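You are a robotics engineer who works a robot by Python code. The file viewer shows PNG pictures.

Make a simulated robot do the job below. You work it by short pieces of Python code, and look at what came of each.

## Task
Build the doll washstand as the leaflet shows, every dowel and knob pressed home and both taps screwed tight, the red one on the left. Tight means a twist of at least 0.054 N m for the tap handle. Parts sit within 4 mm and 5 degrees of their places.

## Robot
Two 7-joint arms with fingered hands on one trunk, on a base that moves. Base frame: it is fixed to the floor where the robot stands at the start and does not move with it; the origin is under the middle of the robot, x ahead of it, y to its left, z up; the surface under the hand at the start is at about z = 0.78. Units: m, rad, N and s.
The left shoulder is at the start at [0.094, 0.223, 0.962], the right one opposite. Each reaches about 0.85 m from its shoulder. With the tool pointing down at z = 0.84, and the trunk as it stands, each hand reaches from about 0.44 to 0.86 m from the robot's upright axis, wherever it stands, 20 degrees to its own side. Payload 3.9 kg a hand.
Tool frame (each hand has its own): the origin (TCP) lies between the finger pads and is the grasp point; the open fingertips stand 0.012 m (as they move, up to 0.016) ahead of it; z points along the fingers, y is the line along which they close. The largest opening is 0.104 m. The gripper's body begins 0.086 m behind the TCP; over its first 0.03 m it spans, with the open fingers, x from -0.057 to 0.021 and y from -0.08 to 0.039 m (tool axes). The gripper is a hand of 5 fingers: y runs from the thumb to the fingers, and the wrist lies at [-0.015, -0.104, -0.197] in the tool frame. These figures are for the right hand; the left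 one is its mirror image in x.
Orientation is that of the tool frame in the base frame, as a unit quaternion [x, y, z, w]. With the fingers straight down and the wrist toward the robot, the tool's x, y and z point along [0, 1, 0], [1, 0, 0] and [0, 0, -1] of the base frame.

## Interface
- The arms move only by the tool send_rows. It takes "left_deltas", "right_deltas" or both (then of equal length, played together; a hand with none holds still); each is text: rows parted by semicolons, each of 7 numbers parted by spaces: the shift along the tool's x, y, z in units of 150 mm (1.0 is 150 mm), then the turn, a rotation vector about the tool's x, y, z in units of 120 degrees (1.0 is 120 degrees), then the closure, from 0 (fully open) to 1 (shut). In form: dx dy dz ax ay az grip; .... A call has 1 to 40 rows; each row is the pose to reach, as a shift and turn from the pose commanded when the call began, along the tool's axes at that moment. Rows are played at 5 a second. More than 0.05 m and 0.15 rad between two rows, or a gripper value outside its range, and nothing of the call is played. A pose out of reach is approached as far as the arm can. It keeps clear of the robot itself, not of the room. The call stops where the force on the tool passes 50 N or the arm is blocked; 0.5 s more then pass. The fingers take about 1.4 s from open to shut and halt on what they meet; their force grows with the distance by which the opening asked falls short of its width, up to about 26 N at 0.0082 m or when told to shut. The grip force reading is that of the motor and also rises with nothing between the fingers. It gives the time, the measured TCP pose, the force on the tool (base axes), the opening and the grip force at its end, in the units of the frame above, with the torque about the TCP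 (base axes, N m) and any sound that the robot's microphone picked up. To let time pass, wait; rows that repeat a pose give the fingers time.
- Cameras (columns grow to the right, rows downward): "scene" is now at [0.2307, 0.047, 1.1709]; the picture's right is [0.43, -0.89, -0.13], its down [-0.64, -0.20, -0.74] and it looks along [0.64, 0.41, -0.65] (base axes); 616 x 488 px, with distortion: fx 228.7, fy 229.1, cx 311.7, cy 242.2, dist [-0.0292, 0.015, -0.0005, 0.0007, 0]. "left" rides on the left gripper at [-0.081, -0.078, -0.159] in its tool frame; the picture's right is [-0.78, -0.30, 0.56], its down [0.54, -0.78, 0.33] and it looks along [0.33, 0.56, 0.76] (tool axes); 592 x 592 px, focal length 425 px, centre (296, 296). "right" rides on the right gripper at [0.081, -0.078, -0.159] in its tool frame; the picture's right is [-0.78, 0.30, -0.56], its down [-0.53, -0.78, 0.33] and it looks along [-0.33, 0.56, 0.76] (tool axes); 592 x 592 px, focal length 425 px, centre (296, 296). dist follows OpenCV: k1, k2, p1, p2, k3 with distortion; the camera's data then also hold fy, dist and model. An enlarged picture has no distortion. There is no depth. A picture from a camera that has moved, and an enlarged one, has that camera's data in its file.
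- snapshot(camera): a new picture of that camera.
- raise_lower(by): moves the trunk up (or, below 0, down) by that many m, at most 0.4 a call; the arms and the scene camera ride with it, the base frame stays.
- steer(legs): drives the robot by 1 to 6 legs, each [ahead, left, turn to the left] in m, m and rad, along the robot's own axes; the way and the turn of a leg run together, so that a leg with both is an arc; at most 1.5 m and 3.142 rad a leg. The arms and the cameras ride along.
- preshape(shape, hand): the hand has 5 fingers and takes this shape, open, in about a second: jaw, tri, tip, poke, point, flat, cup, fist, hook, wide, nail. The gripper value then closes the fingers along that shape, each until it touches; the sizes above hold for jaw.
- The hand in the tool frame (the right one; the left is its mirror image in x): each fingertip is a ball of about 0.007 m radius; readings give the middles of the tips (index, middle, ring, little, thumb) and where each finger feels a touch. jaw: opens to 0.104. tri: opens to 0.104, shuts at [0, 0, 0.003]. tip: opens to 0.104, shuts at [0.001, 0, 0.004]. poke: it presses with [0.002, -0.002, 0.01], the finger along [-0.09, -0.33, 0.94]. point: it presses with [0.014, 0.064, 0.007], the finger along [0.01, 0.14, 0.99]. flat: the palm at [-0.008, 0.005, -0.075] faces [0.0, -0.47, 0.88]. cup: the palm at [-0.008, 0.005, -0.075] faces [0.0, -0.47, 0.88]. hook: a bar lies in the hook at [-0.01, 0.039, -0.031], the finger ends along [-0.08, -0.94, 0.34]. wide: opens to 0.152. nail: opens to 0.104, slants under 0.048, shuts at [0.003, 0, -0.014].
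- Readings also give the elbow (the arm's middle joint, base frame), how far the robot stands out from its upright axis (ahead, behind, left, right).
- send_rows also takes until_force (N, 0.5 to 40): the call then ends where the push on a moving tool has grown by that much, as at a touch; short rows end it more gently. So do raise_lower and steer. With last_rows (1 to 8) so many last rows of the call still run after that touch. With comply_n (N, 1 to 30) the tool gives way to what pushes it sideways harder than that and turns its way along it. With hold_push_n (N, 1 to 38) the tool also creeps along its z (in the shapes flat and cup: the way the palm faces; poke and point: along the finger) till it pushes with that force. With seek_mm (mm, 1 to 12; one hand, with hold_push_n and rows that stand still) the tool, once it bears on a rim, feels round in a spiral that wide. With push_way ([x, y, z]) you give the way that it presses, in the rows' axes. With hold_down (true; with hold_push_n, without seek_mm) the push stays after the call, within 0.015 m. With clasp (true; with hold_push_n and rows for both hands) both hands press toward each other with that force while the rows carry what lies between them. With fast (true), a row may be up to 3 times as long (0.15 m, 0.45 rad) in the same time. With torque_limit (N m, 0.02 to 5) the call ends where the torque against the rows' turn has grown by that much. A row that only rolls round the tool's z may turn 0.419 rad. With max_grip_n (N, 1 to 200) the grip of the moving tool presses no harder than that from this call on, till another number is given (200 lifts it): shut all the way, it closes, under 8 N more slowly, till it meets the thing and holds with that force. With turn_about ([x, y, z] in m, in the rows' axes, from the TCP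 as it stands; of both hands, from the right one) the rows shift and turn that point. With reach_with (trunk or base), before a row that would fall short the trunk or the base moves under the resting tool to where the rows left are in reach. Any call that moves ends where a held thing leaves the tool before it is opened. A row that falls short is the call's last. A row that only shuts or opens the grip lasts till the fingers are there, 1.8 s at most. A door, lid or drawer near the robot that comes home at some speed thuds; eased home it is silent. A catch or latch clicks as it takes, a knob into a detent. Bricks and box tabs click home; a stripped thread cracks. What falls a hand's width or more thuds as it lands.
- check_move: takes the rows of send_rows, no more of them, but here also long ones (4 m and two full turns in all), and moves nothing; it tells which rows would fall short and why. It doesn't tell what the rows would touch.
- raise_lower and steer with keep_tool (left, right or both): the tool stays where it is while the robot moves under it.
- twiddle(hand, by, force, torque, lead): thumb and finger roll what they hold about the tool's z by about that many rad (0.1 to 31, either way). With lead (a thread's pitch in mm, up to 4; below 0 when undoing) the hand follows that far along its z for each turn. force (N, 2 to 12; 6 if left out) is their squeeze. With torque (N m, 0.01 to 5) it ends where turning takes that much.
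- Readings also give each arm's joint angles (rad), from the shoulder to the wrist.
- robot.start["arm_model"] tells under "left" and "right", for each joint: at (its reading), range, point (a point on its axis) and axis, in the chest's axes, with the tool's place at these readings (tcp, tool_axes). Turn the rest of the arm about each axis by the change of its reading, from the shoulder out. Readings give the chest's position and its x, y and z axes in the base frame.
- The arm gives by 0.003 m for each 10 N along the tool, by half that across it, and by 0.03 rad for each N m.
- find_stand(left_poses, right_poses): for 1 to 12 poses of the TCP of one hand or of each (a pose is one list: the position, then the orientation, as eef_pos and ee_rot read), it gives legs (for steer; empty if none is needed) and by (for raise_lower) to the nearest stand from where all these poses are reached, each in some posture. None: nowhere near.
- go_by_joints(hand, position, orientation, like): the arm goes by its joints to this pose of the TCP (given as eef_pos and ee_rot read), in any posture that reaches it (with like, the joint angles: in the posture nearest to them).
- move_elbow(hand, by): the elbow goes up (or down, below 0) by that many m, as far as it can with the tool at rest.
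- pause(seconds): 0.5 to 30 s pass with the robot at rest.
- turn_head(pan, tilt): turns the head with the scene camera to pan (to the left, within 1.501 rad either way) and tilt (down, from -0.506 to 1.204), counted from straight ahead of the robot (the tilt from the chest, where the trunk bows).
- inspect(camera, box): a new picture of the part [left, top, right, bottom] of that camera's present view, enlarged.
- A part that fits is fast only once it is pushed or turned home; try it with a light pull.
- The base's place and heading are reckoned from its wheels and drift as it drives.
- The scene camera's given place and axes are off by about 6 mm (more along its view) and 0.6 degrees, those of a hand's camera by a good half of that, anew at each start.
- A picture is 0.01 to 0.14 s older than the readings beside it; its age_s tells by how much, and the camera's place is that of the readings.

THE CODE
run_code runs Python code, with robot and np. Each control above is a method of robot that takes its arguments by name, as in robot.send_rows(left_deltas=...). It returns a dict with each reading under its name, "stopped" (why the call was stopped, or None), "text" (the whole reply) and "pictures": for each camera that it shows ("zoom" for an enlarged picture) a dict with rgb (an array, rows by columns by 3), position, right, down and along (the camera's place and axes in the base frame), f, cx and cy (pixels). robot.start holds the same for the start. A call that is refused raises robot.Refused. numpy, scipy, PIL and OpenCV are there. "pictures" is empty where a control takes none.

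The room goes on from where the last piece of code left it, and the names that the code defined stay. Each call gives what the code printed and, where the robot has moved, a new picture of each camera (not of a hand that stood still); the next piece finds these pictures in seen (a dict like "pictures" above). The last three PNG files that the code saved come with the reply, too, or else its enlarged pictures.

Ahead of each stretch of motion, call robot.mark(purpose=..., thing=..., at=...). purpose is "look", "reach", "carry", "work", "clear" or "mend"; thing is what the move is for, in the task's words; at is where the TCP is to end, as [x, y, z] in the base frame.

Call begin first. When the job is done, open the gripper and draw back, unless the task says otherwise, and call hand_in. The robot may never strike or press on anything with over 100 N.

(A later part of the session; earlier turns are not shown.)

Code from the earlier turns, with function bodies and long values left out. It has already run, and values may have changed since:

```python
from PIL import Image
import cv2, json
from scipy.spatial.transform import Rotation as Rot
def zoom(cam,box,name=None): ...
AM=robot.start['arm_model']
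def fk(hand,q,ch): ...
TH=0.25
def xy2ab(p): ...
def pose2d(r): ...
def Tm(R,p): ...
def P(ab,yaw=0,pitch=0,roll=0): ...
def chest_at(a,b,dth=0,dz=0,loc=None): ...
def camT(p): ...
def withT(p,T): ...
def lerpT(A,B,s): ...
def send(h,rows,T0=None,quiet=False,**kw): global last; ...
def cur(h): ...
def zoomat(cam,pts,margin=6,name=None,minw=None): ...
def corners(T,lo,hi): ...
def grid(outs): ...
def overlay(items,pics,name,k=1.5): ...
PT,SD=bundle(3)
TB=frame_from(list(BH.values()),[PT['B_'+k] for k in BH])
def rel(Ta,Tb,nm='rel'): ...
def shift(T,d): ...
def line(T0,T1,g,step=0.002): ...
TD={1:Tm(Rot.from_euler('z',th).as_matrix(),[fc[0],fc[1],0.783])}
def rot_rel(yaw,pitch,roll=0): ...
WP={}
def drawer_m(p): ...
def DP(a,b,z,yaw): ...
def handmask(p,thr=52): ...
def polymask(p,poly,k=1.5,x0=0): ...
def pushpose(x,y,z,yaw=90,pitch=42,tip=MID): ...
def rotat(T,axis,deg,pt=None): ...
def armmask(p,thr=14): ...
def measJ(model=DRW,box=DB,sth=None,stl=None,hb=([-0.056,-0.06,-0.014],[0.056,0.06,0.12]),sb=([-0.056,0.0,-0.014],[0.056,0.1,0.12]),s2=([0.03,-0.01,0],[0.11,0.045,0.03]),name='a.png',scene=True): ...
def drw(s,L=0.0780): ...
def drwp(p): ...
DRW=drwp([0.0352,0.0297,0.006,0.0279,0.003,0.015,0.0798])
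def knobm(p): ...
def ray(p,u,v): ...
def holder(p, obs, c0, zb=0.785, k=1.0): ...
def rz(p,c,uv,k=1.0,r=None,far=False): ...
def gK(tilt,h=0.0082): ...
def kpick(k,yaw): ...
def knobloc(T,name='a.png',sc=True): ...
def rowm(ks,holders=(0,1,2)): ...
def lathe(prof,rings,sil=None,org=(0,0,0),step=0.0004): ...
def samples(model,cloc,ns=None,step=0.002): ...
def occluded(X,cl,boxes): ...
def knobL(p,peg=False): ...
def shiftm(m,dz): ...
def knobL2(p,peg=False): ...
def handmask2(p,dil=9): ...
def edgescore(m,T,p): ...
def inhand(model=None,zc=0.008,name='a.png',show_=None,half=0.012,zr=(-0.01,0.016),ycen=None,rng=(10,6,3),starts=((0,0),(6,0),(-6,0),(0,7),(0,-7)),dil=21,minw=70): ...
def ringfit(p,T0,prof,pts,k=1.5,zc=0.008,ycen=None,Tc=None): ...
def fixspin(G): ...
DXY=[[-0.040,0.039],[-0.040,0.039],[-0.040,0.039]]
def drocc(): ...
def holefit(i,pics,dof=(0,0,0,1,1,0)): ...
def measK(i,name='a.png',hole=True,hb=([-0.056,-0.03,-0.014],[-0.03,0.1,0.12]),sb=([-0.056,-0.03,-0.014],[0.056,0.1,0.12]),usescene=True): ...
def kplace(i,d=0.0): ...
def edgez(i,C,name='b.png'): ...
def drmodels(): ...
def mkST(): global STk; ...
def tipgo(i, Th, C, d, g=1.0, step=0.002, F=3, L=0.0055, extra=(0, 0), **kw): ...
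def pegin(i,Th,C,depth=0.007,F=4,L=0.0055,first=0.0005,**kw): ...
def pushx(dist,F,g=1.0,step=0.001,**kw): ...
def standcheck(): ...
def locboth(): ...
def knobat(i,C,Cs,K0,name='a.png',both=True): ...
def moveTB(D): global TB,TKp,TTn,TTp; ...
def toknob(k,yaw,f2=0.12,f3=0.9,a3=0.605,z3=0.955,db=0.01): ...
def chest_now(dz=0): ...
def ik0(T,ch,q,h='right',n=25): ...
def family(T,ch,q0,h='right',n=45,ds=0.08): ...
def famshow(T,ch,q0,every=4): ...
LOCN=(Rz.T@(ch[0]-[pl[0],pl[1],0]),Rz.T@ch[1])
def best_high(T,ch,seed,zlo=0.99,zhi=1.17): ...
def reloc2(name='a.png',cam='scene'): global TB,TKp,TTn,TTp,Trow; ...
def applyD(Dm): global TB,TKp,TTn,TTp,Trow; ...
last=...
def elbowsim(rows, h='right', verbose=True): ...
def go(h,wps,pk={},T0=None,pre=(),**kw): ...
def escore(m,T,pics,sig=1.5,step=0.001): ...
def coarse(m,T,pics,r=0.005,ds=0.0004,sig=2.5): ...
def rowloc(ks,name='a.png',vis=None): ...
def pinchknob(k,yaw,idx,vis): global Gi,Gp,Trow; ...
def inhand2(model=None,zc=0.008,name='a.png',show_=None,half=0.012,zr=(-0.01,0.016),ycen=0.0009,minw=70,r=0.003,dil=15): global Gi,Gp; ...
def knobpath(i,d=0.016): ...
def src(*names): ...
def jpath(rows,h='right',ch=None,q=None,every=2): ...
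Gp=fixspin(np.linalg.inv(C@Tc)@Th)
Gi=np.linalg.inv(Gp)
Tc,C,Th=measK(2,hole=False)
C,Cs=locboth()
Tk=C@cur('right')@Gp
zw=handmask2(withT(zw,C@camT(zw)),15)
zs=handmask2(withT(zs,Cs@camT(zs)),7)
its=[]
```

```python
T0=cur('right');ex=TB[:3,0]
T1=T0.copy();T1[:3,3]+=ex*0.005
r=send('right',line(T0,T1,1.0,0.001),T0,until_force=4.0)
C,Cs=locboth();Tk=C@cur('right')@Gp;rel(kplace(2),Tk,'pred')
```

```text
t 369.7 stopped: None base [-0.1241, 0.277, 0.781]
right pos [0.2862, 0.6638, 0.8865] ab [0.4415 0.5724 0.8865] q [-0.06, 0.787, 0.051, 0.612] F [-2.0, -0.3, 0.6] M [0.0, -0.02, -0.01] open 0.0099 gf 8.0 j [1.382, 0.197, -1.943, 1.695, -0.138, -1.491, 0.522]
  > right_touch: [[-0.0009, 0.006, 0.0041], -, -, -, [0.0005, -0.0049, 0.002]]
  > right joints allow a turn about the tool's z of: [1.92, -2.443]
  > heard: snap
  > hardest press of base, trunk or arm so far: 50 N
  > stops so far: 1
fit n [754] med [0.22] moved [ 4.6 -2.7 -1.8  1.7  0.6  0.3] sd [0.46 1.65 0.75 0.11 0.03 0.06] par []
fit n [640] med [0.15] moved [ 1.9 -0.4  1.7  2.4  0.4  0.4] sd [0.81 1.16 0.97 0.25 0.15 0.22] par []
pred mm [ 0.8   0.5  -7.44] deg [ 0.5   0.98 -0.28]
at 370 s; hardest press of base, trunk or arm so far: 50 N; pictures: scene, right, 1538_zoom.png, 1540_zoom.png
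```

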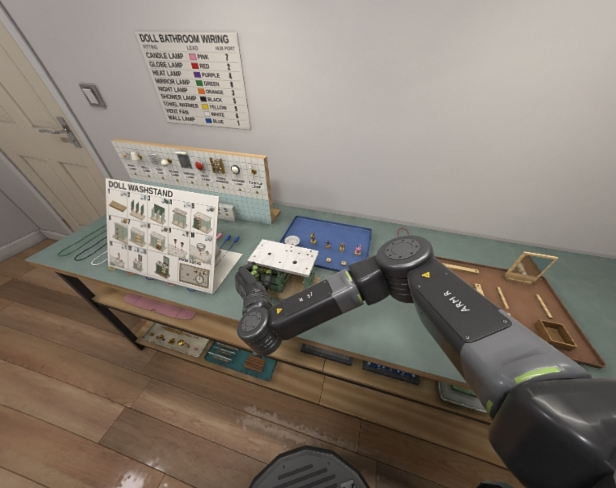

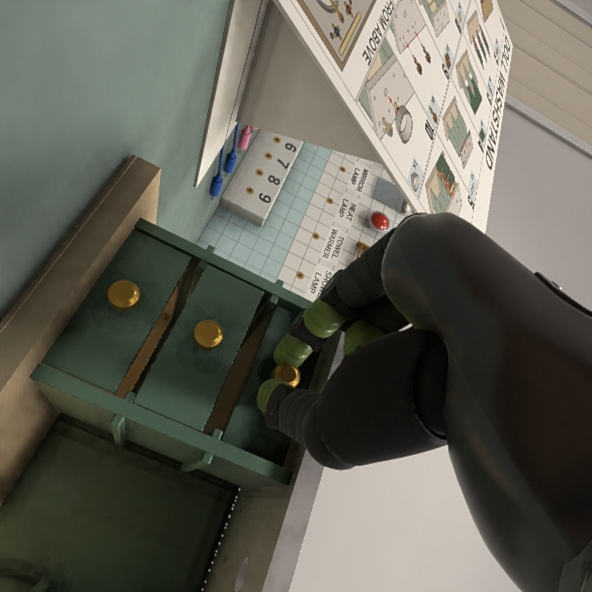

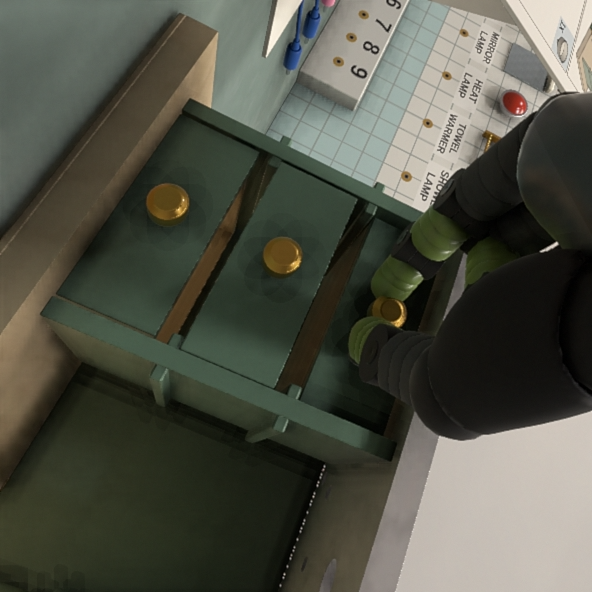

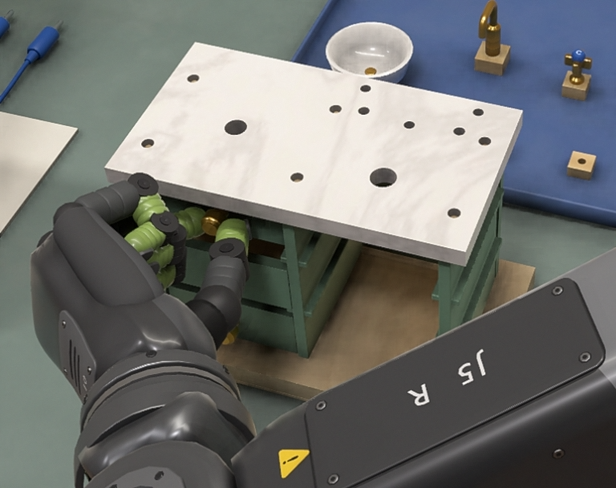

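```python
T0=cur('right')
T1=T0.copy();T1[:3,3]+=-ex*0.0078+np.array([0,0,-0.0004])
r=send('right',line(T0,T1,1.0,0.002),T0,until_force=4.0)
C,Cs=locboth();Tk=C@cur('right')@Gp;rel(kplace(2),Tk,'pred');K=knobat(2,C,Cs,kplace(2,0.0))
zw=zoomat('right',corners(TB,[-0.045,-0.08,0.0],[0.045,0.082,0.12]),name='b.png')
```

```text
t 371.0 stopped: None base [-0.1241, 0.277, 0.781]
right pos [0.2796, 0.6614, 0.8862] ab [0.4345 0.5717 0.8862] q [-0.06, 0.787, 0.051, 0.612] F [-0.9, 0.6, -0.3] M [0.01, -0.01, 0.04] open 0.0099 gf 8.1 j [1.384, 0.183, -1.957, 1.703, -0.133, -1.513, 0.534]
  > right_touch: [[0.0001, 0.0062, 0.0033], -, -, -, [0.0001, -0.0055, 0.0027]]
  > right joints allow a turn about the tool's z of: [1.92, -2.443]
  > hardest press of base, trunk or arm so far: 50 N
  > stops so far: 1
fit n [768] med [0.23] moved [ 4.2 -0.2 -0.7  1.2 -0.5 -0.5] sd [0.44 0.96 0.73 0.09 0.03 0.04] par []
fit n [646] med [0.15] moved [ 1.9 -1.2  1.4  2.6  0.5  0.2] sd [0.77 1.46 1.04 0.21 0.14 0.2 ] par []
pred mm [-0.09  0.07 -0.97] deg [ 0.41  0.9  -0.31]
fit n [129, 175] med [0.49, 0.71] moved [23.3 15.7 -0.   0.   0.4 -0.1] sd [7.34 1.85 0.   0.   0.08 0.05] par []
seat [-39.08  38.28  91.5 ] top [-52.08  37.98  91.7 ]
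drawer face x -37.58
at 371 s; hardest press of base, trunk or arm so far: 50 N; pictures: scene, right, a.png, b.png
```

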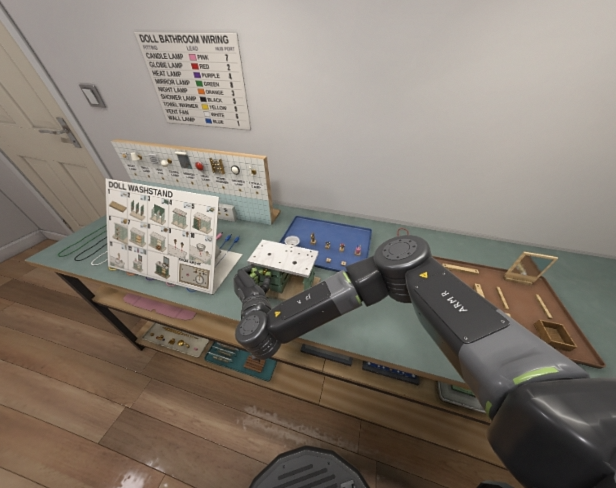

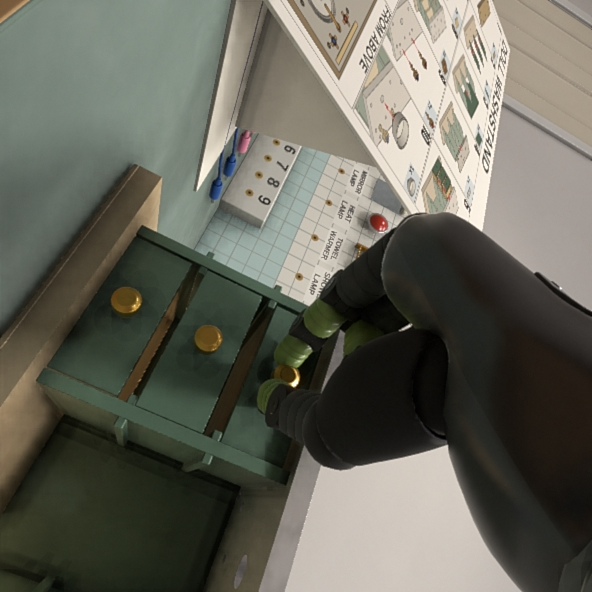

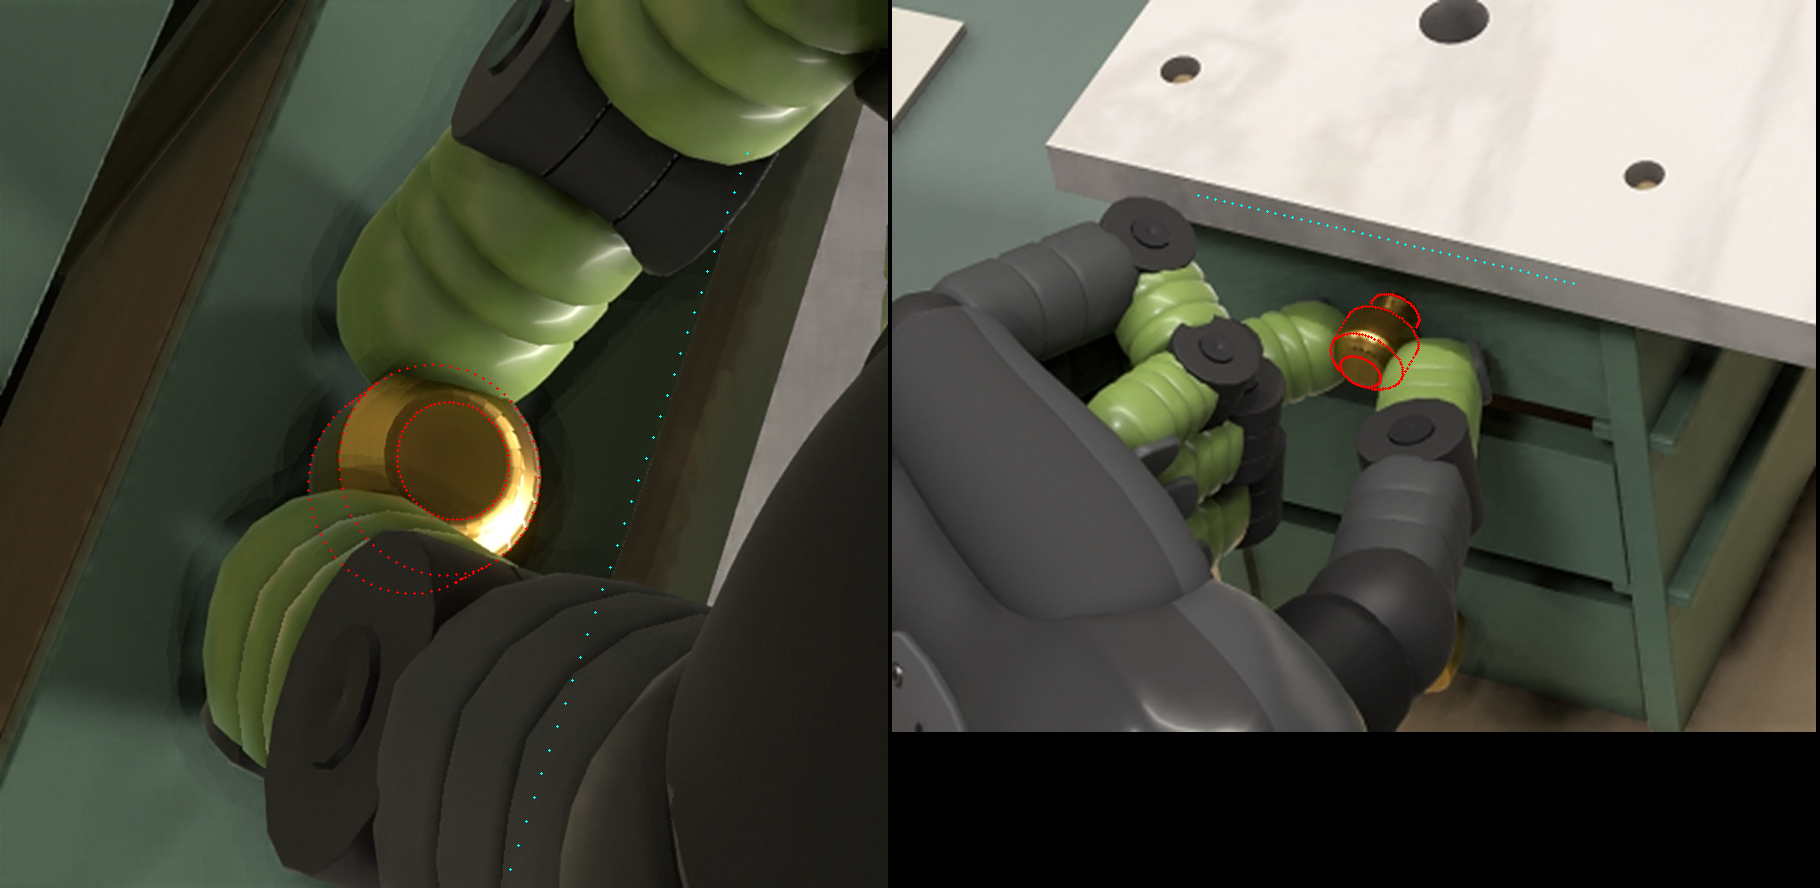

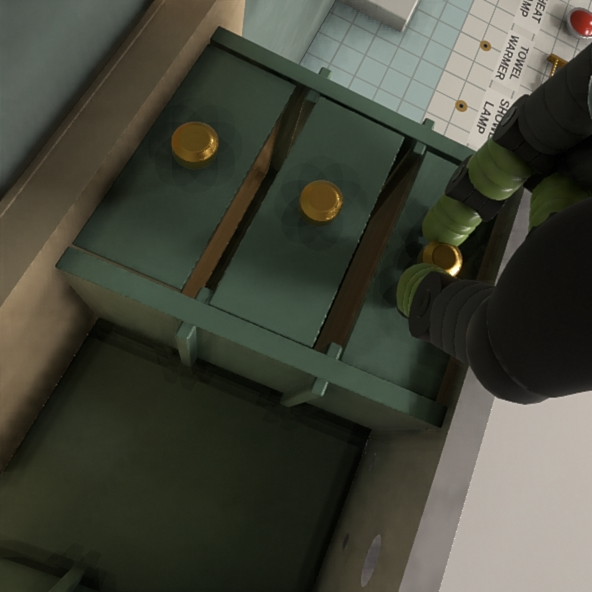

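```python
DXY[2]=[-0.0391,0.0383];mkST()
zs_=[zoom('scene',b_) for b_ in([106,212,164,258],[150,220,208,266],[106,235,164,281],[155,245,213,291])]
Image.fromarray(grid([cv2.resize(z['rgb'],None,fx=1.5,fy=1.5,interpolation=cv2.INTER_CUBIC) for z in zs_])).save('a.png')
z=zoom('right',[235,0,520,240]);Image.fromarray(cv2.resize(np.rot90(z['rgb'],1).copy(),None,fx=2,fy=2,interpolation=cv2.INTER_CUBIC)).save('b.png')
import os;print(sorted([f for f in os.listdir('.') if not f[0].isdigit()])[:80])
```

```text
['.link', '.mark', '.new', '.shown', 'a.png', 'b.png', 'c.png', 'now.json', 'pics', 'printed.txt', 'r.png', 's.png']
at 371 s; hardest press of base, trunk or arm so far: 50 N; pictures: a.png, b.png
```

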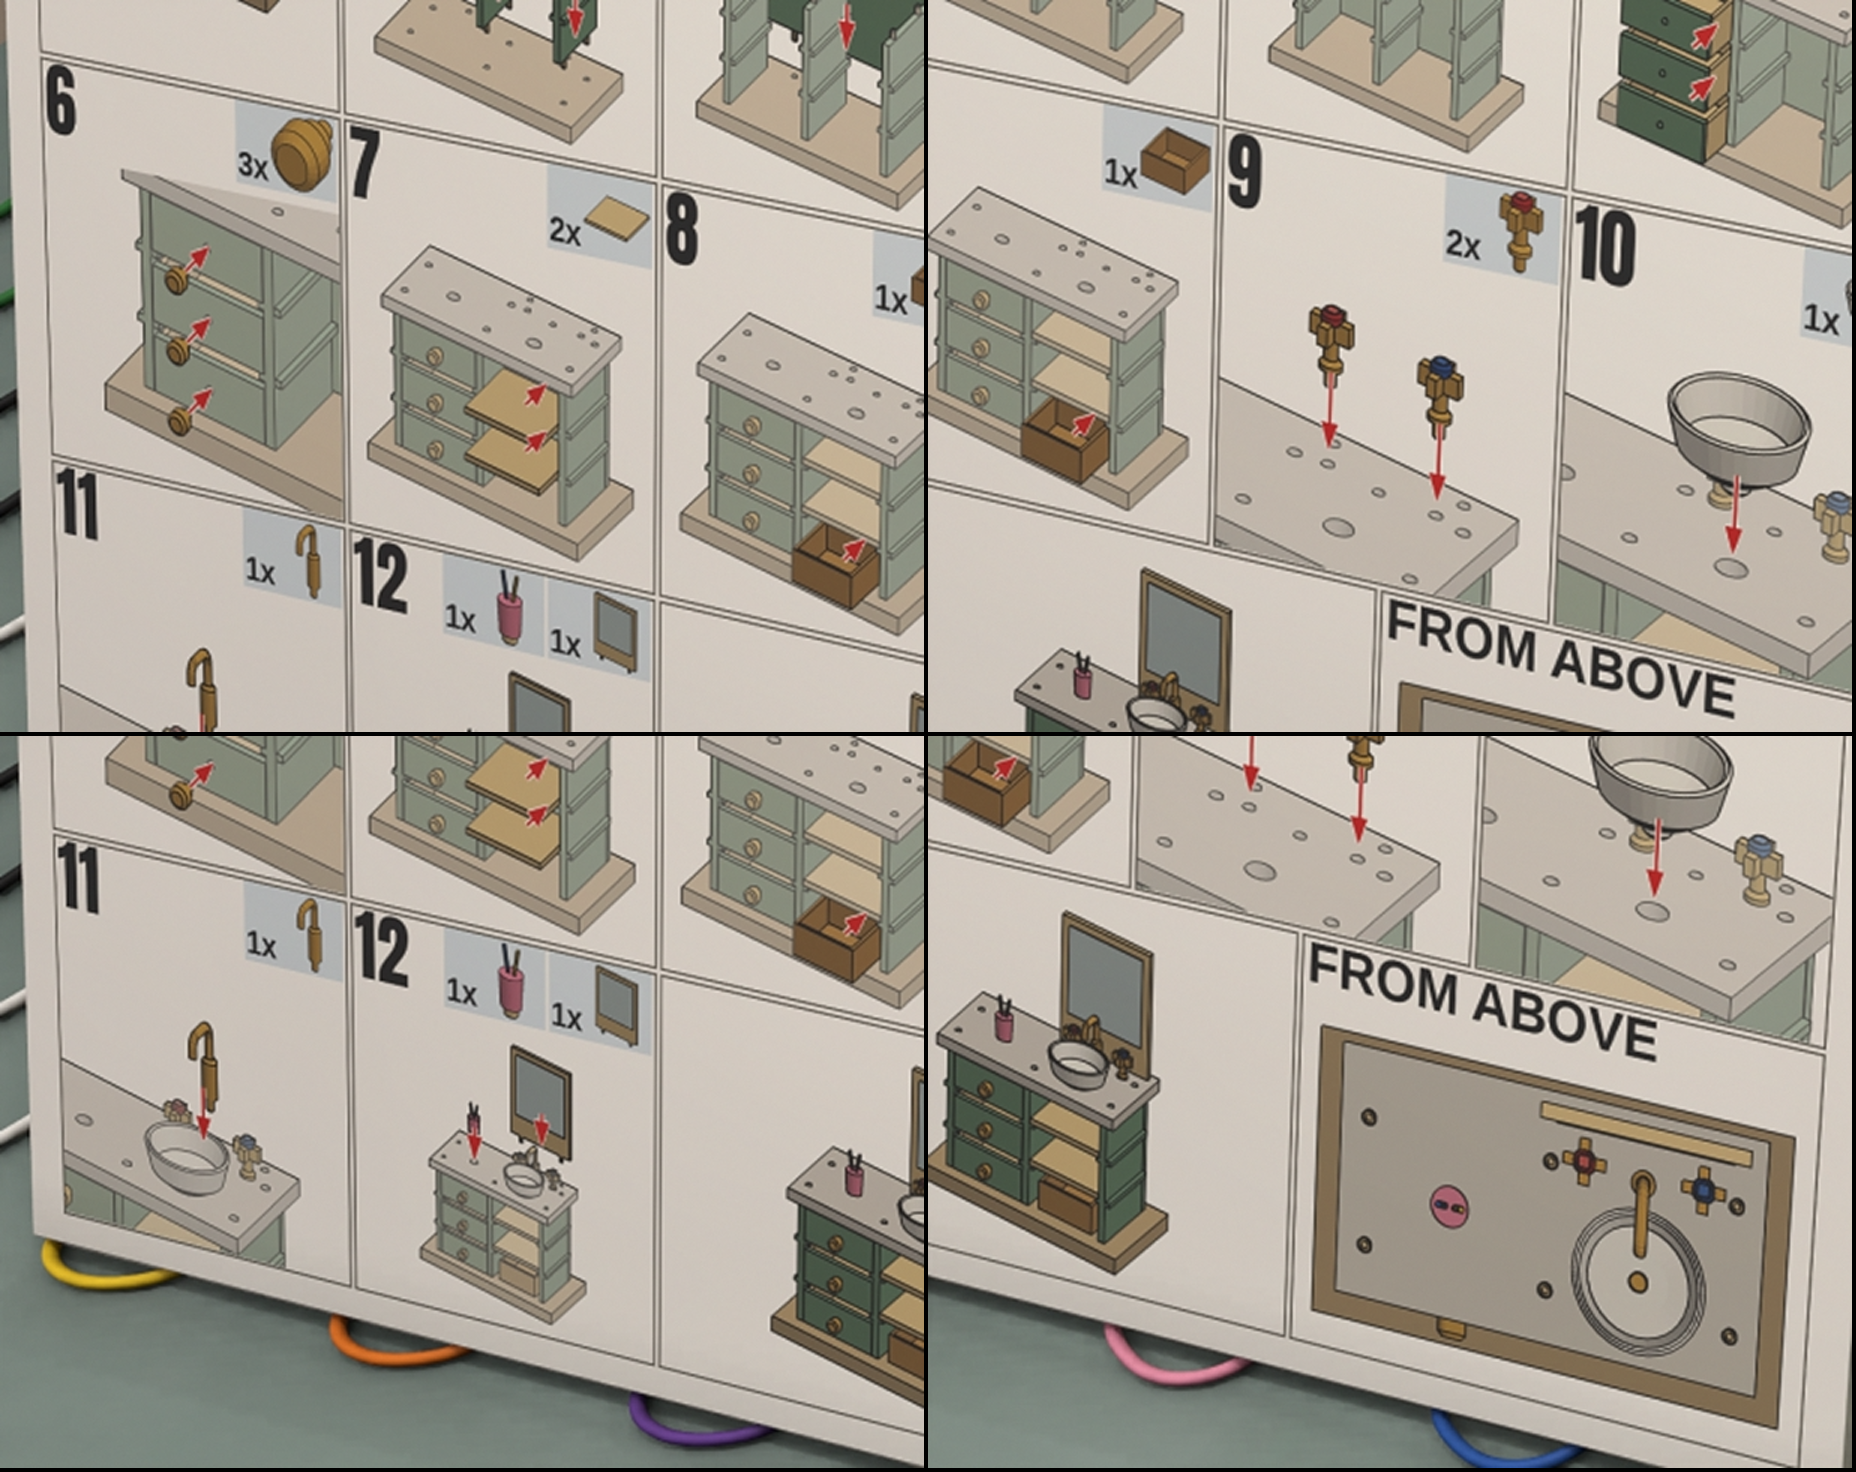

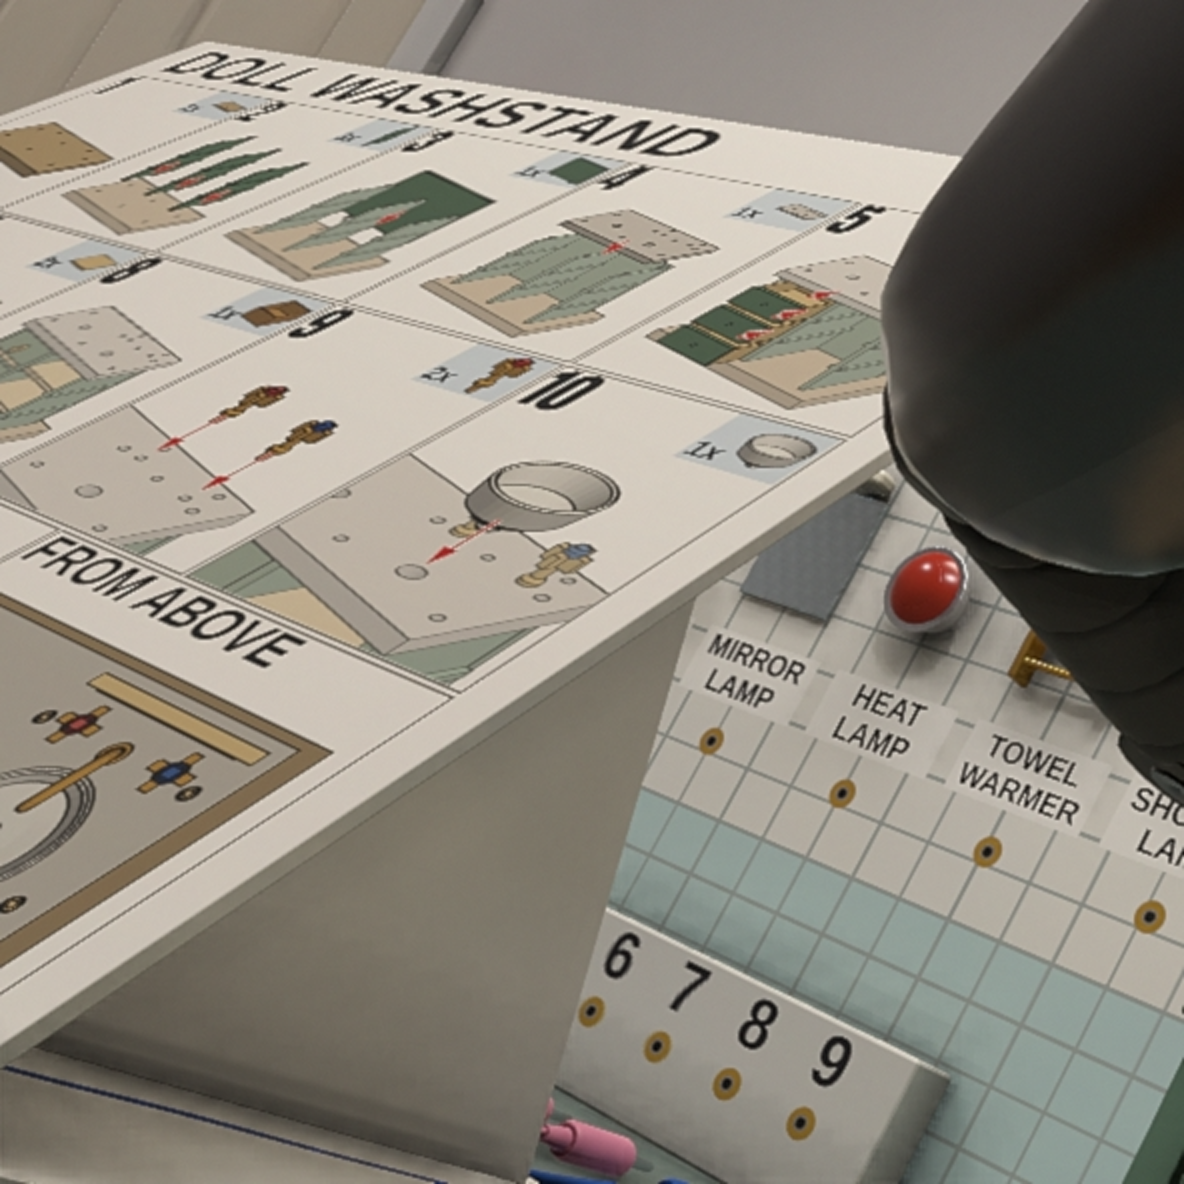

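```python
z1=zoom('scene',[420,240,616,380]);z2=zoom('scene',[470,290,590,370]);z3=zoom('scene',[495,240,570,295])
Image.fromarray(grid([cv2.resize(z['rgb'],None,fx=1.5,fy=1.5,interpolation=cv2.INTER_CUBIC) for z in (z1,z2,z3)])).save('a.png')
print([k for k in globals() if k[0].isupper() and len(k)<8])
print(PT.keys(),WP.keys(),TD.keys())
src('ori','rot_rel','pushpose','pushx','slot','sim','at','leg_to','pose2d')
```

```text
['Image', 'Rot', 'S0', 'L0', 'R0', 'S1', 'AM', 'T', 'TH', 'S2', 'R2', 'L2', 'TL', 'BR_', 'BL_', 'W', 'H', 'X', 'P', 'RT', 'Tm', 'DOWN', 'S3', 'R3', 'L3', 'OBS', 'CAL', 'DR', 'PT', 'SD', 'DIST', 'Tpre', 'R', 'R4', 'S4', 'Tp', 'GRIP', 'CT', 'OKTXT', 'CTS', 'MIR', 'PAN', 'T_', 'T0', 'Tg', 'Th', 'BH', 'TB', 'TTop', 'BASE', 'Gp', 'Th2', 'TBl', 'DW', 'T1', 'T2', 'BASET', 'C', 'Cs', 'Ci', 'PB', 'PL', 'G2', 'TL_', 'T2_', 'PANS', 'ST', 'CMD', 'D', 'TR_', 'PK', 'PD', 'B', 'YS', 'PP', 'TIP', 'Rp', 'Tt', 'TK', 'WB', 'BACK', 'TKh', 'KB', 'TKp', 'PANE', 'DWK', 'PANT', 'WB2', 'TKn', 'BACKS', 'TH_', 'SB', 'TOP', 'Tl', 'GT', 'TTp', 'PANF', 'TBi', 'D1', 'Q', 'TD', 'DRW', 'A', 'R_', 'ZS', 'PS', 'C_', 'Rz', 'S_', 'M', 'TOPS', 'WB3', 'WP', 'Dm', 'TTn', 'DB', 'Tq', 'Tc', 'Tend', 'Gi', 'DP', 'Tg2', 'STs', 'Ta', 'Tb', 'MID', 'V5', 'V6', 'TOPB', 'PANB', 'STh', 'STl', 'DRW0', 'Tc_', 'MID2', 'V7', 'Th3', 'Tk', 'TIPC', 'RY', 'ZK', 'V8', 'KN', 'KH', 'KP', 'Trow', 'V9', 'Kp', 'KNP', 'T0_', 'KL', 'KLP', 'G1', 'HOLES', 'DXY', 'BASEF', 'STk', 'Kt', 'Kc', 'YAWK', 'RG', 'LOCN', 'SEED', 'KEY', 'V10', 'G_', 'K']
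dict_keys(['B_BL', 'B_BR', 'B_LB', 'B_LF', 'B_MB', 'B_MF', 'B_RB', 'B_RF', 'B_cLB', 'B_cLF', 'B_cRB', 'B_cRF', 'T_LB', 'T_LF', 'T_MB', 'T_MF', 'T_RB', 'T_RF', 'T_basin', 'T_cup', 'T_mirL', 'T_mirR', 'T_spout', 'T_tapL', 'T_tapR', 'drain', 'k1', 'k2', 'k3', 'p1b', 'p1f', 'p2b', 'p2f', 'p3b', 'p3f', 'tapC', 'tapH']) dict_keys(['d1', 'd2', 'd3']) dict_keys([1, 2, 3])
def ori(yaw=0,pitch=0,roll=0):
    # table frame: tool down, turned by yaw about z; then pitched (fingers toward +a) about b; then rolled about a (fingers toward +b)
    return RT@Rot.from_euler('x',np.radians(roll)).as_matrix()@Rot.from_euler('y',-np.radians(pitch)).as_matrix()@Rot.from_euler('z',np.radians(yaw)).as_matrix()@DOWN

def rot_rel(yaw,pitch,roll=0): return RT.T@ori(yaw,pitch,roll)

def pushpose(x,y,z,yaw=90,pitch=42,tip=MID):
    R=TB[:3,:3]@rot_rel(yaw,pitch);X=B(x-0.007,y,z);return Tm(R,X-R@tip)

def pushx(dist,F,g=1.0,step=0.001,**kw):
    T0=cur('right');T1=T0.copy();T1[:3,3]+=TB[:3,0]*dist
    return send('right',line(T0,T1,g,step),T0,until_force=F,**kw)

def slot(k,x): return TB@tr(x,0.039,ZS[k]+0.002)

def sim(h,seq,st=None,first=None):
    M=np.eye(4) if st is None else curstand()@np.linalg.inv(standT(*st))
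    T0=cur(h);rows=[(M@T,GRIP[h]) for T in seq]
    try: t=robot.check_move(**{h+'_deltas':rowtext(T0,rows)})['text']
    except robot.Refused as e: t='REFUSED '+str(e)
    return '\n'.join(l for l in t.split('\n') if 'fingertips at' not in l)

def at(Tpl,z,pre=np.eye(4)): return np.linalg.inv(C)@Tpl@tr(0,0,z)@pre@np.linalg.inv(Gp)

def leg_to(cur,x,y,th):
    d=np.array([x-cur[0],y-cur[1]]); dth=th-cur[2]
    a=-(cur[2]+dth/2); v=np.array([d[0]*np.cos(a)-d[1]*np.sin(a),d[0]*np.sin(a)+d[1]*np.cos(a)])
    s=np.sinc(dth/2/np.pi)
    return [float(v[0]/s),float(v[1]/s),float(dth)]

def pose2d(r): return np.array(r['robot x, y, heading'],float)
at 371 s; hardest press of base, trunk or arm so far: 50 N; pictures: a.png
```

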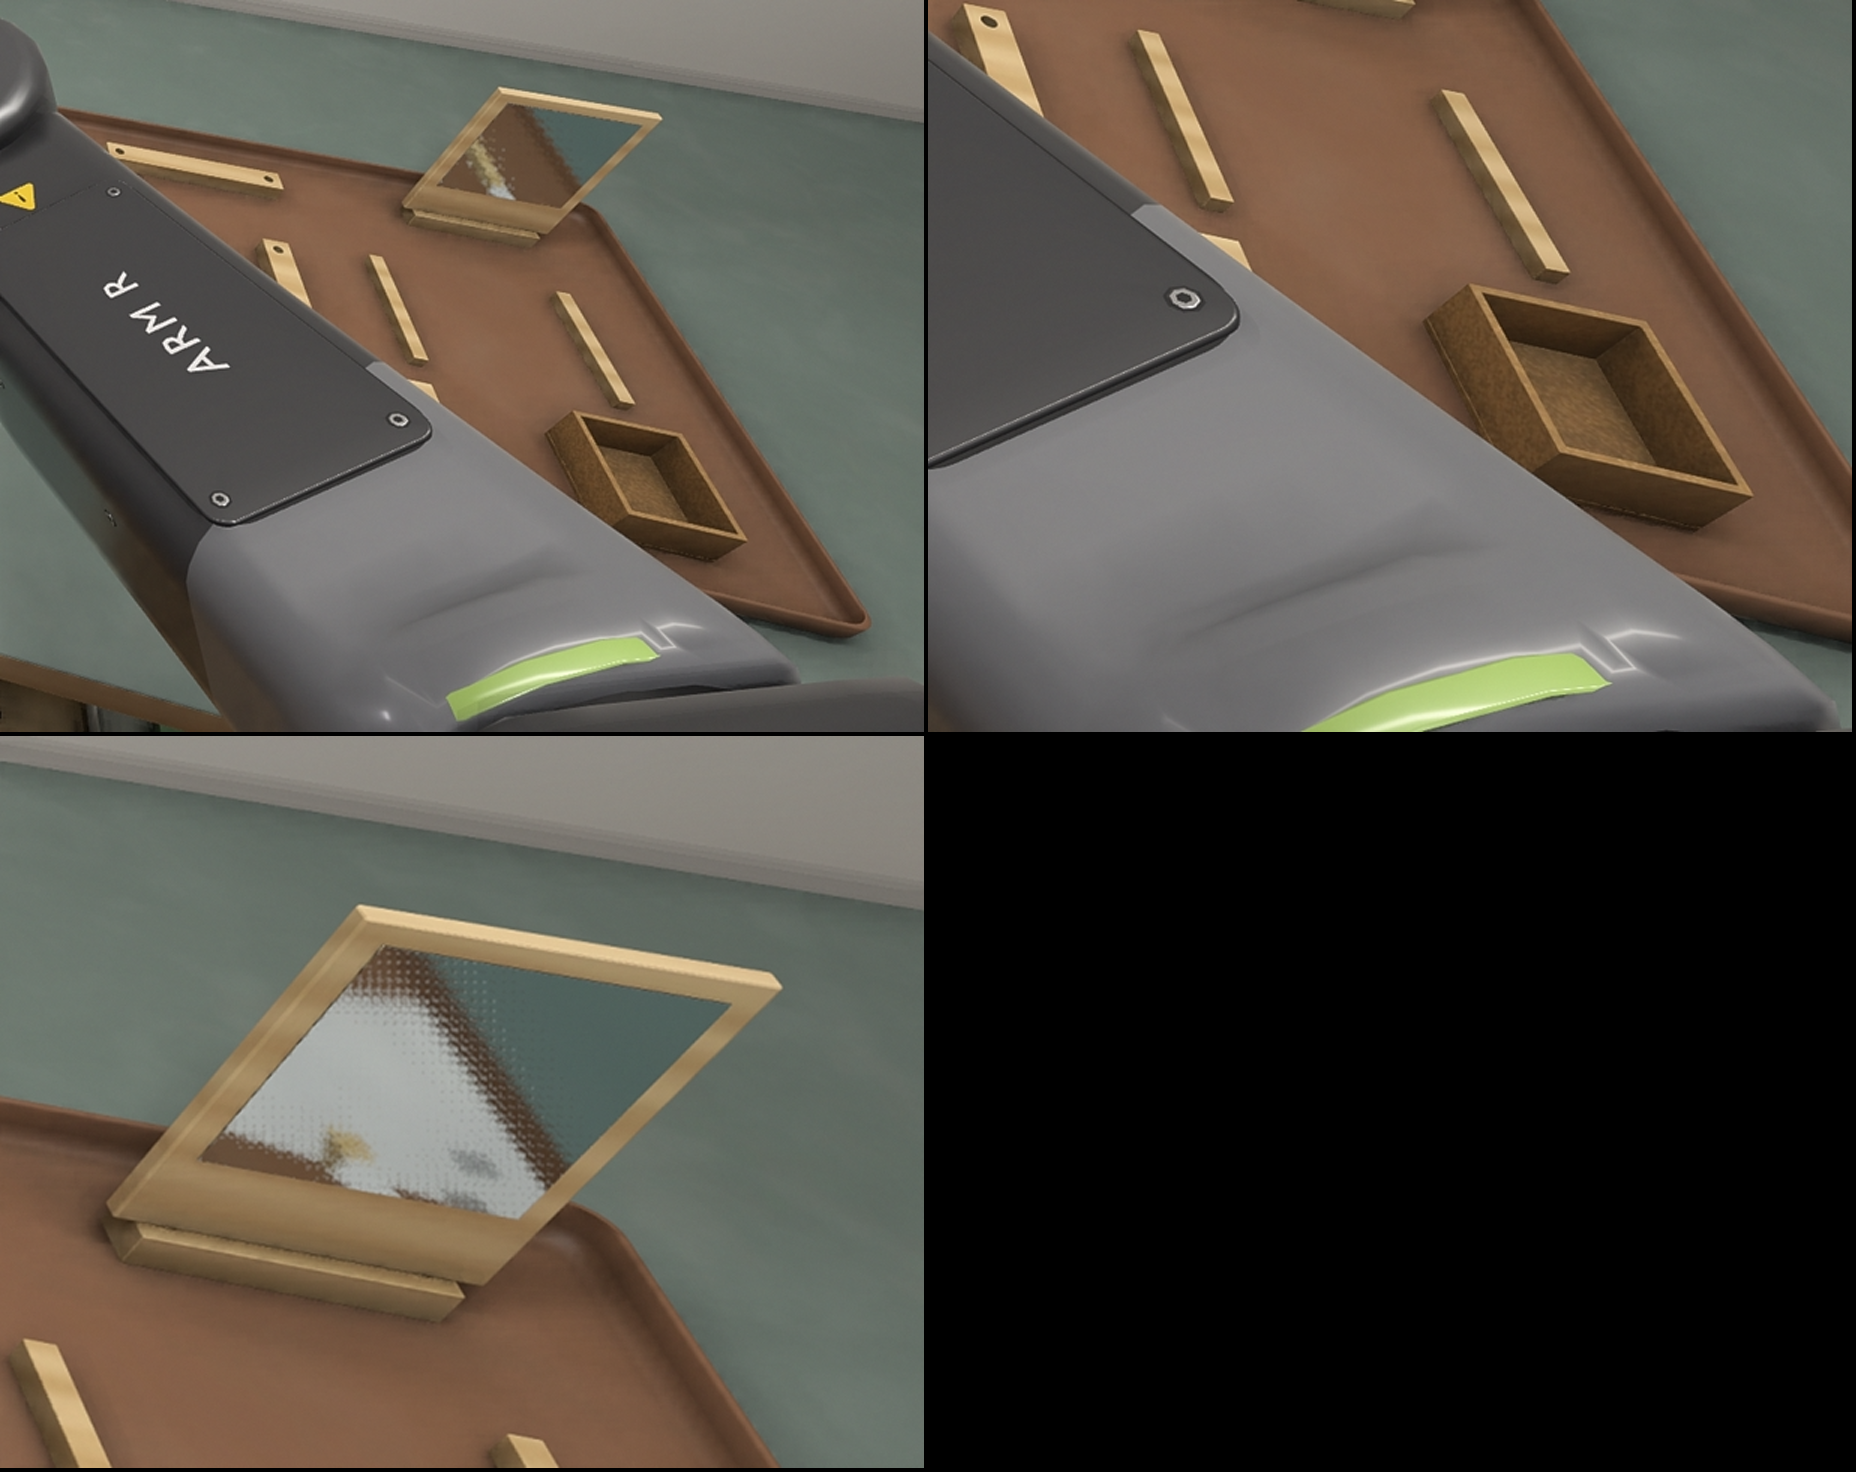

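```python
def track(seq,ch,q,h='right',step=0.03,show_=True):
    rg=np.array(AM[h]['range']);t,R,_,_=fk(h,q,ch);A=Tm(R,t);worst=9;out=[]
    for nm,T in seq:
        n=int(max(np.linalg.norm(T[:3,3]-A[:3,3])/step,np.linalg.norm(Rot.from_matrix(A[:3,:3].T@T[:3,:3]).as_rotvec())/0.12))+1;mm=(9,0);ez=9
        for i in range(n):
            q,p,J=ik0(lerpT(A,T,(i+1)/n),ch,q,h);m=np.minimum(q-rg[:,0],rg[:,1]-q);mm=min(mm,(m.min(),m.argmin()+1));ez=min(ez,p[3][2])
        t,_,_,_=fk(h,q,ch);err=np.linalg.norm(t-T[:3,3]);A=T;worst=min(worst,mm[0] if err<0.003 else -1);out.append((nm,mm,ez))
        if show_: print('%-8s q'%nm,q.round(2),'m %.2f j%d'%mm,'elbow',xy2ab(p[3]).round(2),'err %.3f'%err if err>0.002 else '')
    return worst,q,out
def BP(x,y,z,yaw=90,pitch=45,roll=0): return TB@Tm(rot_rel(yaw,pitch,roll),[x,y,z])
def shelfseq(p=45):
    s=[('back',shift(cur0,[-0.03,0,0]))]
    for nm,b_,z in(('S1',0.01,0.043),('S2',-0.093,0.081),('BK',-0.217,0.022)):
        s+=[(nm+'up',P([0.48,b_,0.86],90,p)),(nm,P([0.492,b_,0.795],90,p)),(nm+'up',P([0.48,b_,0.85],90,p)),(nm+'pre',BP(-0.125,-0.039,z,90,p)),(nm+'in',BP(-0.06,-0.039,z,90,p)),(nm+'push',BP(-0.05,-0.045,z,90,max(p,60))),(nm+'out',BP(-0.09,-0.06,z+0.02,90,max(p,60)))]
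    return s
cur0=cur('right');q0=np.array(last['right_joint angles'])
track(shelfseq(45),chest_now(),q0);
```

```text
back     q [ 1.36  0.14 -1.96  1.73 -0.13 -1.6   0.52] m 0.41 j6 elbow [0.37 0.25 1.06] 
S1up     q [ 1.26  2.02 -1.87  2.03 -0.07  0.21  0.31] m 0.09 j4 elbow [ 0.14 -0.21  1.19] 
S1       q [ 1.64  1.92 -2.3   1.87  0.01  0.21  0.13] m 0.27 j3 elbow [ 0.16 -0.2   1.14] 
S1up     q [ 1.31  2.   -1.93  2.01 -0.06  0.21  0.28] m 0.47 j3 elbow [ 0.14 -0.21  1.18] 
S1pre    q [ 1.42  0.42 -1.94  2.08  0.17 -1.34  0.74] m 0.09 j4 elbow [0.4  0.16 1.08] 
S1in     q [ 1.47  0.52 -1.95  1.96  0.2  -1.12  0.68] m 0.47 j4 elbow [0.41 0.14 1.1 ] 
S1push   q [ 1.42  0.47 -2.03  1.96 -0.07 -1.31  0.69] m 0.54 j3 elbow [0.4  0.15 1.08] 
S1out    q [ 1.42  0.46 -2.02  2.11 -0.06 -1.46  0.67] m 0.40 j4 elbow [0.4  0.15 1.08] 
S2up     q [ 1.4   2.11 -1.96  1.75 -0.19  0.56  0.35] m 0.07 j4 elbow [ 0.1  -0.21  1.18] 
S2       q [ 1.64  2.01 -2.27  1.6  -0.1   0.55  0.18] m 0.29 j3 elbow [ 0.13 -0.21  1.14] 
S2up     q [ 1.43  2.1  -2.    1.74 -0.17  0.55  0.32] m 0.44 j3 elbow [ 0.1  -0.21  1.17] 
S2pre    q [ 1.32  0.48 -1.71  2.14  0.21 -1.41  0.53] m 0.02 j4 elbow [0.4  0.14 1.06] 
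S2in     q [ 1.36  0.58 -1.69  2.02  0.27 -1.2   0.45] m 0.41 j4 elbow [0.4  0.11 1.07] 
S2push   q [ 1.32  0.54 -1.79  2.03 -0.04 -1.33  0.46] m 0.48 j4 elbow [0.4  0.12 1.06] 
S2out    q [ 1.32  0.53 -1.79  2.18 -0.03 -1.49  0.45] m 0.34 j4 elbow [0.4  0.13 1.06] 
BKup     q [ 1.76  2.14 -2.06  1.27 -0.44  1.02  0.43] m -0.00 j4 elbow [ 0.09 -0.21  1.12] 
BK       q [ 2.    2.07 -2.37  1.1  -0.38  1.01  0.29] m 0.20 j3 elbow [ 0.12 -0.2   1.09] 
BKup     q [ 1.77  2.13 -2.1   1.25 -0.42  1.01  0.4 ] m 0.34 j3 elbow [ 0.1  -0.21  1.12] 
BKpre    q [ 1.25  0.46 -1.82  2.04  0.08 -1.33  0.61] m 0.08 j4 elbow [0.39 0.15 1.04] 
BKin     q [ 1.3   0.54 -1.81  1.93  0.13 -1.12  0.56] m 0.50 j4 elbow [0.4  0.12 1.06] 
BKpush   q [ 1.25  0.5  -1.89  1.91 -0.16 -1.27  0.57] m 0.58 j4 elbow [0.39 0.13 1.04] 
BKout    q [ 1.24  0.5  -1.89  2.07 -0.16 -1.43  0.55] m 0.45 j4 elbow [0.39 0.13 1.04]
at 371 s; hardest press of base, trunk or arm so far: 50 N; pictures: none, as the robot has not moved
```

```python
print(chest_now()[0],chest_at(-0.052,0.299,30.4,0,loc=LOCN)[0], last['stands out'], last['trunk travel left (down, up)'])
import time;t0=time.time()
res=[]
for a_ in(-0.06,-0.12,-0.18):
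  for b_ in(0.25,0.33,0.41):
    for th in(0,15,30):
        ch=chest_at(a_,b_,th,0,loc=LOCN)
        w_,q_,o_=track(shelfseq(45)[1:],ch,np.array([1.36,0.14,-1.96,1.73,-0.13,-1.6,0.52]),step=0.06,show_=False)
        res.append((round(w_,2),a_,b_,th,round(min(x[2] for x in o_),2),[(x[0],x[1][1]) for x in o_ if x[1][0]<=w_+1e-6]))
for x in sorted(res)[::-1][:14]: print(x)
print(time.time()-t0)
```

```text
[-0.1325  0.2661  1.1543] [-0.1174  0.2839  1.082 ] [0.575, 0.385, 0.608, 0.326] [-0.269, 0.123]
(np.float64(0.06), -0.12, 0.25, 30, np.float64(0.98), [('BKup', np.int64(4))])
(np.float64(0.04), -0.06, 0.25, 15, np.float64(0.98), [('BKup', np.int64(4))])
(np.float64(0.01), -0.12, 0.33, 30, np.float64(0.85), [('BKup', np.int64(4))])
(np.float64(-0.02), -0.06, 0.33, 15, np.float64(0.98), [('BK', np.int64(5))])
(np.float64(-0.03), -0.18, 0.25, 30, np.float64(0.96), [('BK', np.int64(5))])
(np.float64(-0.05), -0.06, 0.41, 15, np.float64(0.92), [('BKup', np.int64(4))])
(np.float64(-0.13), -0.18, 0.25, 0, np.float64(0.99), [('S2up', np.int64(3))])
(np.float64(-0.18), -0.06, 0.33, 30, np.float64(0.97), [('BKup', np.int64(4))])
(np.float64(-0.19), -0.06, 0.25, 30, np.float64(0.97), [('BKpre', np.int64(3))])
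(np.float64(-0.32), -0.12, 0.33, 0, np.float64(0.99), [('S2up', np.int64(3))])
(np.float64(-0.34), -0.12, 0.25, 0, np.float64(0.99), [('BKup', np.int64(3))])
(np.float64(-0.61), -0.12, 0.33, 15, np.float64(0.98), [('BK', np.int64(5))])
(np.float64(-0.67), -0.06, 0.25, 0, np.float64(0.98), [('BKup', np.int64(3))])
(np.float64(-0.68), -0.06, 0.33, 0, np.float64(0.99), [('BKup', np.int64(3))])
12.650826215744019
at 371 s; hardest press of base, trunk or arm so far: 50 N; pictures: none, as the robot has not moved
```

```python
def locnow():
    x,y,th=pose2d(last);Rz=Rot.from_euler('z',th).as_matrix();c,Cc=chest_now();return (Rz.T@(c-np.array([x,y,0])),Rz.T@Cc)
LOC2=locnow();print(LOC2[0],LOC2[1].round(3));print(xy2ab(pose2d(last)[:2]),np.degrees(pose2d(last)[2]-TH))
t,R,p,a=fk('right',q0,chest_now());print('shoulder',xy2ab(p[1]),'elbow',xy2ab(p[3]),'wrist',xy2ab(p[5]),np.linalg.norm(p[3]-p[1]),np.linalg.norm(p[5]-p[3]))
def shelfseq(p=45,items=(('S1',0.01,0.043),('S2',-0.093,0.081),('BK',-0.217,0.022))):
    s=[]
    for nm,b_,z in items:
        mid=P([0.47,0.22,0.85],90,p);m2=P([0.36,0.42,0.85],90,p)
        s+=[(nm+'m2',m2),(nm+'mid',mid),(nm+'up',P([0.485,b_,0.84],90,p)),(nm,P([0.492,b_,0.795],90,p)),(nm+'up',P([0.485,b_,0.83],90,p)),(nm+'mid',mid),(nm+'m2',m2),(nm+'pre',BP(-0.125,-0.039,z,90,p)),(nm+'in',BP(-0.06,-0.039,z,90,p)),(nm+'push',BP(-0.05,-0.045,z,90,max(p,60))),(nm+'out',BP(-0.09,-0.06,z+0.01,90,max(p,60)))]
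    return s
res=[];t0=time.time()
for a_ in(-0.052,-0.11,-0.17):
  for b_ in(0.15,0.22,0.299):
    for th in(15,30,45):
      for dz in(0,0.08):
        ch=chest_at(a_,b_,th,dz,loc=LOC2)
        w_,q_,o_=track(shelfseq(45),ch,np.array([1.36,0.14,-1.96,1.73,-0.13,-1.6,0.52]),step=0.08,show_=False)
        res.append((round(float(w_),2),a_,b_,th,dz,round(float(min(x[2] for x in o_)),2),[(x[0],int(x[1][1])) for x in o_ if x[1][0]<=w_+1e-6]))
for x in sorted(res)[::-1][:14]: print(x)
print(time.time()-t0)
```

```text
[-0.0136 -0.0018  1.1543] [[ 0.998  0.003  0.056]
 [-0.003  1.     0.002]
 [-0.056 -0.002  0.998]]
[-0.0517  0.2991] 30.424058921446715
shoulder [0.0842 0.1153 1.1524] elbow [0.3764 0.2381 1.0673] wrist [0.2384 0.4807 0.9492] 0.3282570928258454 0.3031152969511338
(0.37, -0.052, 0.15, 30, 0.08, 1.09, [('BKpush', 2)])
(0.35, -0.17, 0.22, 30, 0.08, 1.07, [('BKm2', 3)])
(0.33, -0.17, 0.15, 30, 0.08, 1.09, [('BKpush', 2)])
(0.3, -0.052, 0.299, 15, 0.08, 1.08, [('BKm2', 3)])
(0.27, -0.052, 0.22, 15, 0.08, 1.1, [('BKpush', 2)])
(0.22, -0.11, 0.15, 30, 0.08, 1.07, [('BKup', 7)])
(0.22, -0.17, 0.22, 15, 0.08, 1.09, [('BKin', 2)])
(0.21, -0.11, 0.22, 45, 0, 1.01, [('BKup', 2)])
(0.19, -0.11, 0.22, 15, 0.08, 1.1, [('BKpush', 2)])
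(0.16, -0.11, 0.15, 45, 0, 0.98, [('BKup', 2)])
(0.16, -0.17, 0.15, 45, 0.08, 1.11, [('BK', 3)])
(0.12, -0.11, 0.299, 45, 0, 1.06, [('BKm2', 4)])
(0.12, -0.11, 0.22, 30, 0.08, 1.07, [('BKup', 7)])
(0.04, -0.052, 0.22, 30, 0.08, 1.09, [('BKmid', 3)])
23.057849168777466
at 371 s; hardest press of base, trunk or arm so far: 50 N; pictures: none, as the robot has not moved
```

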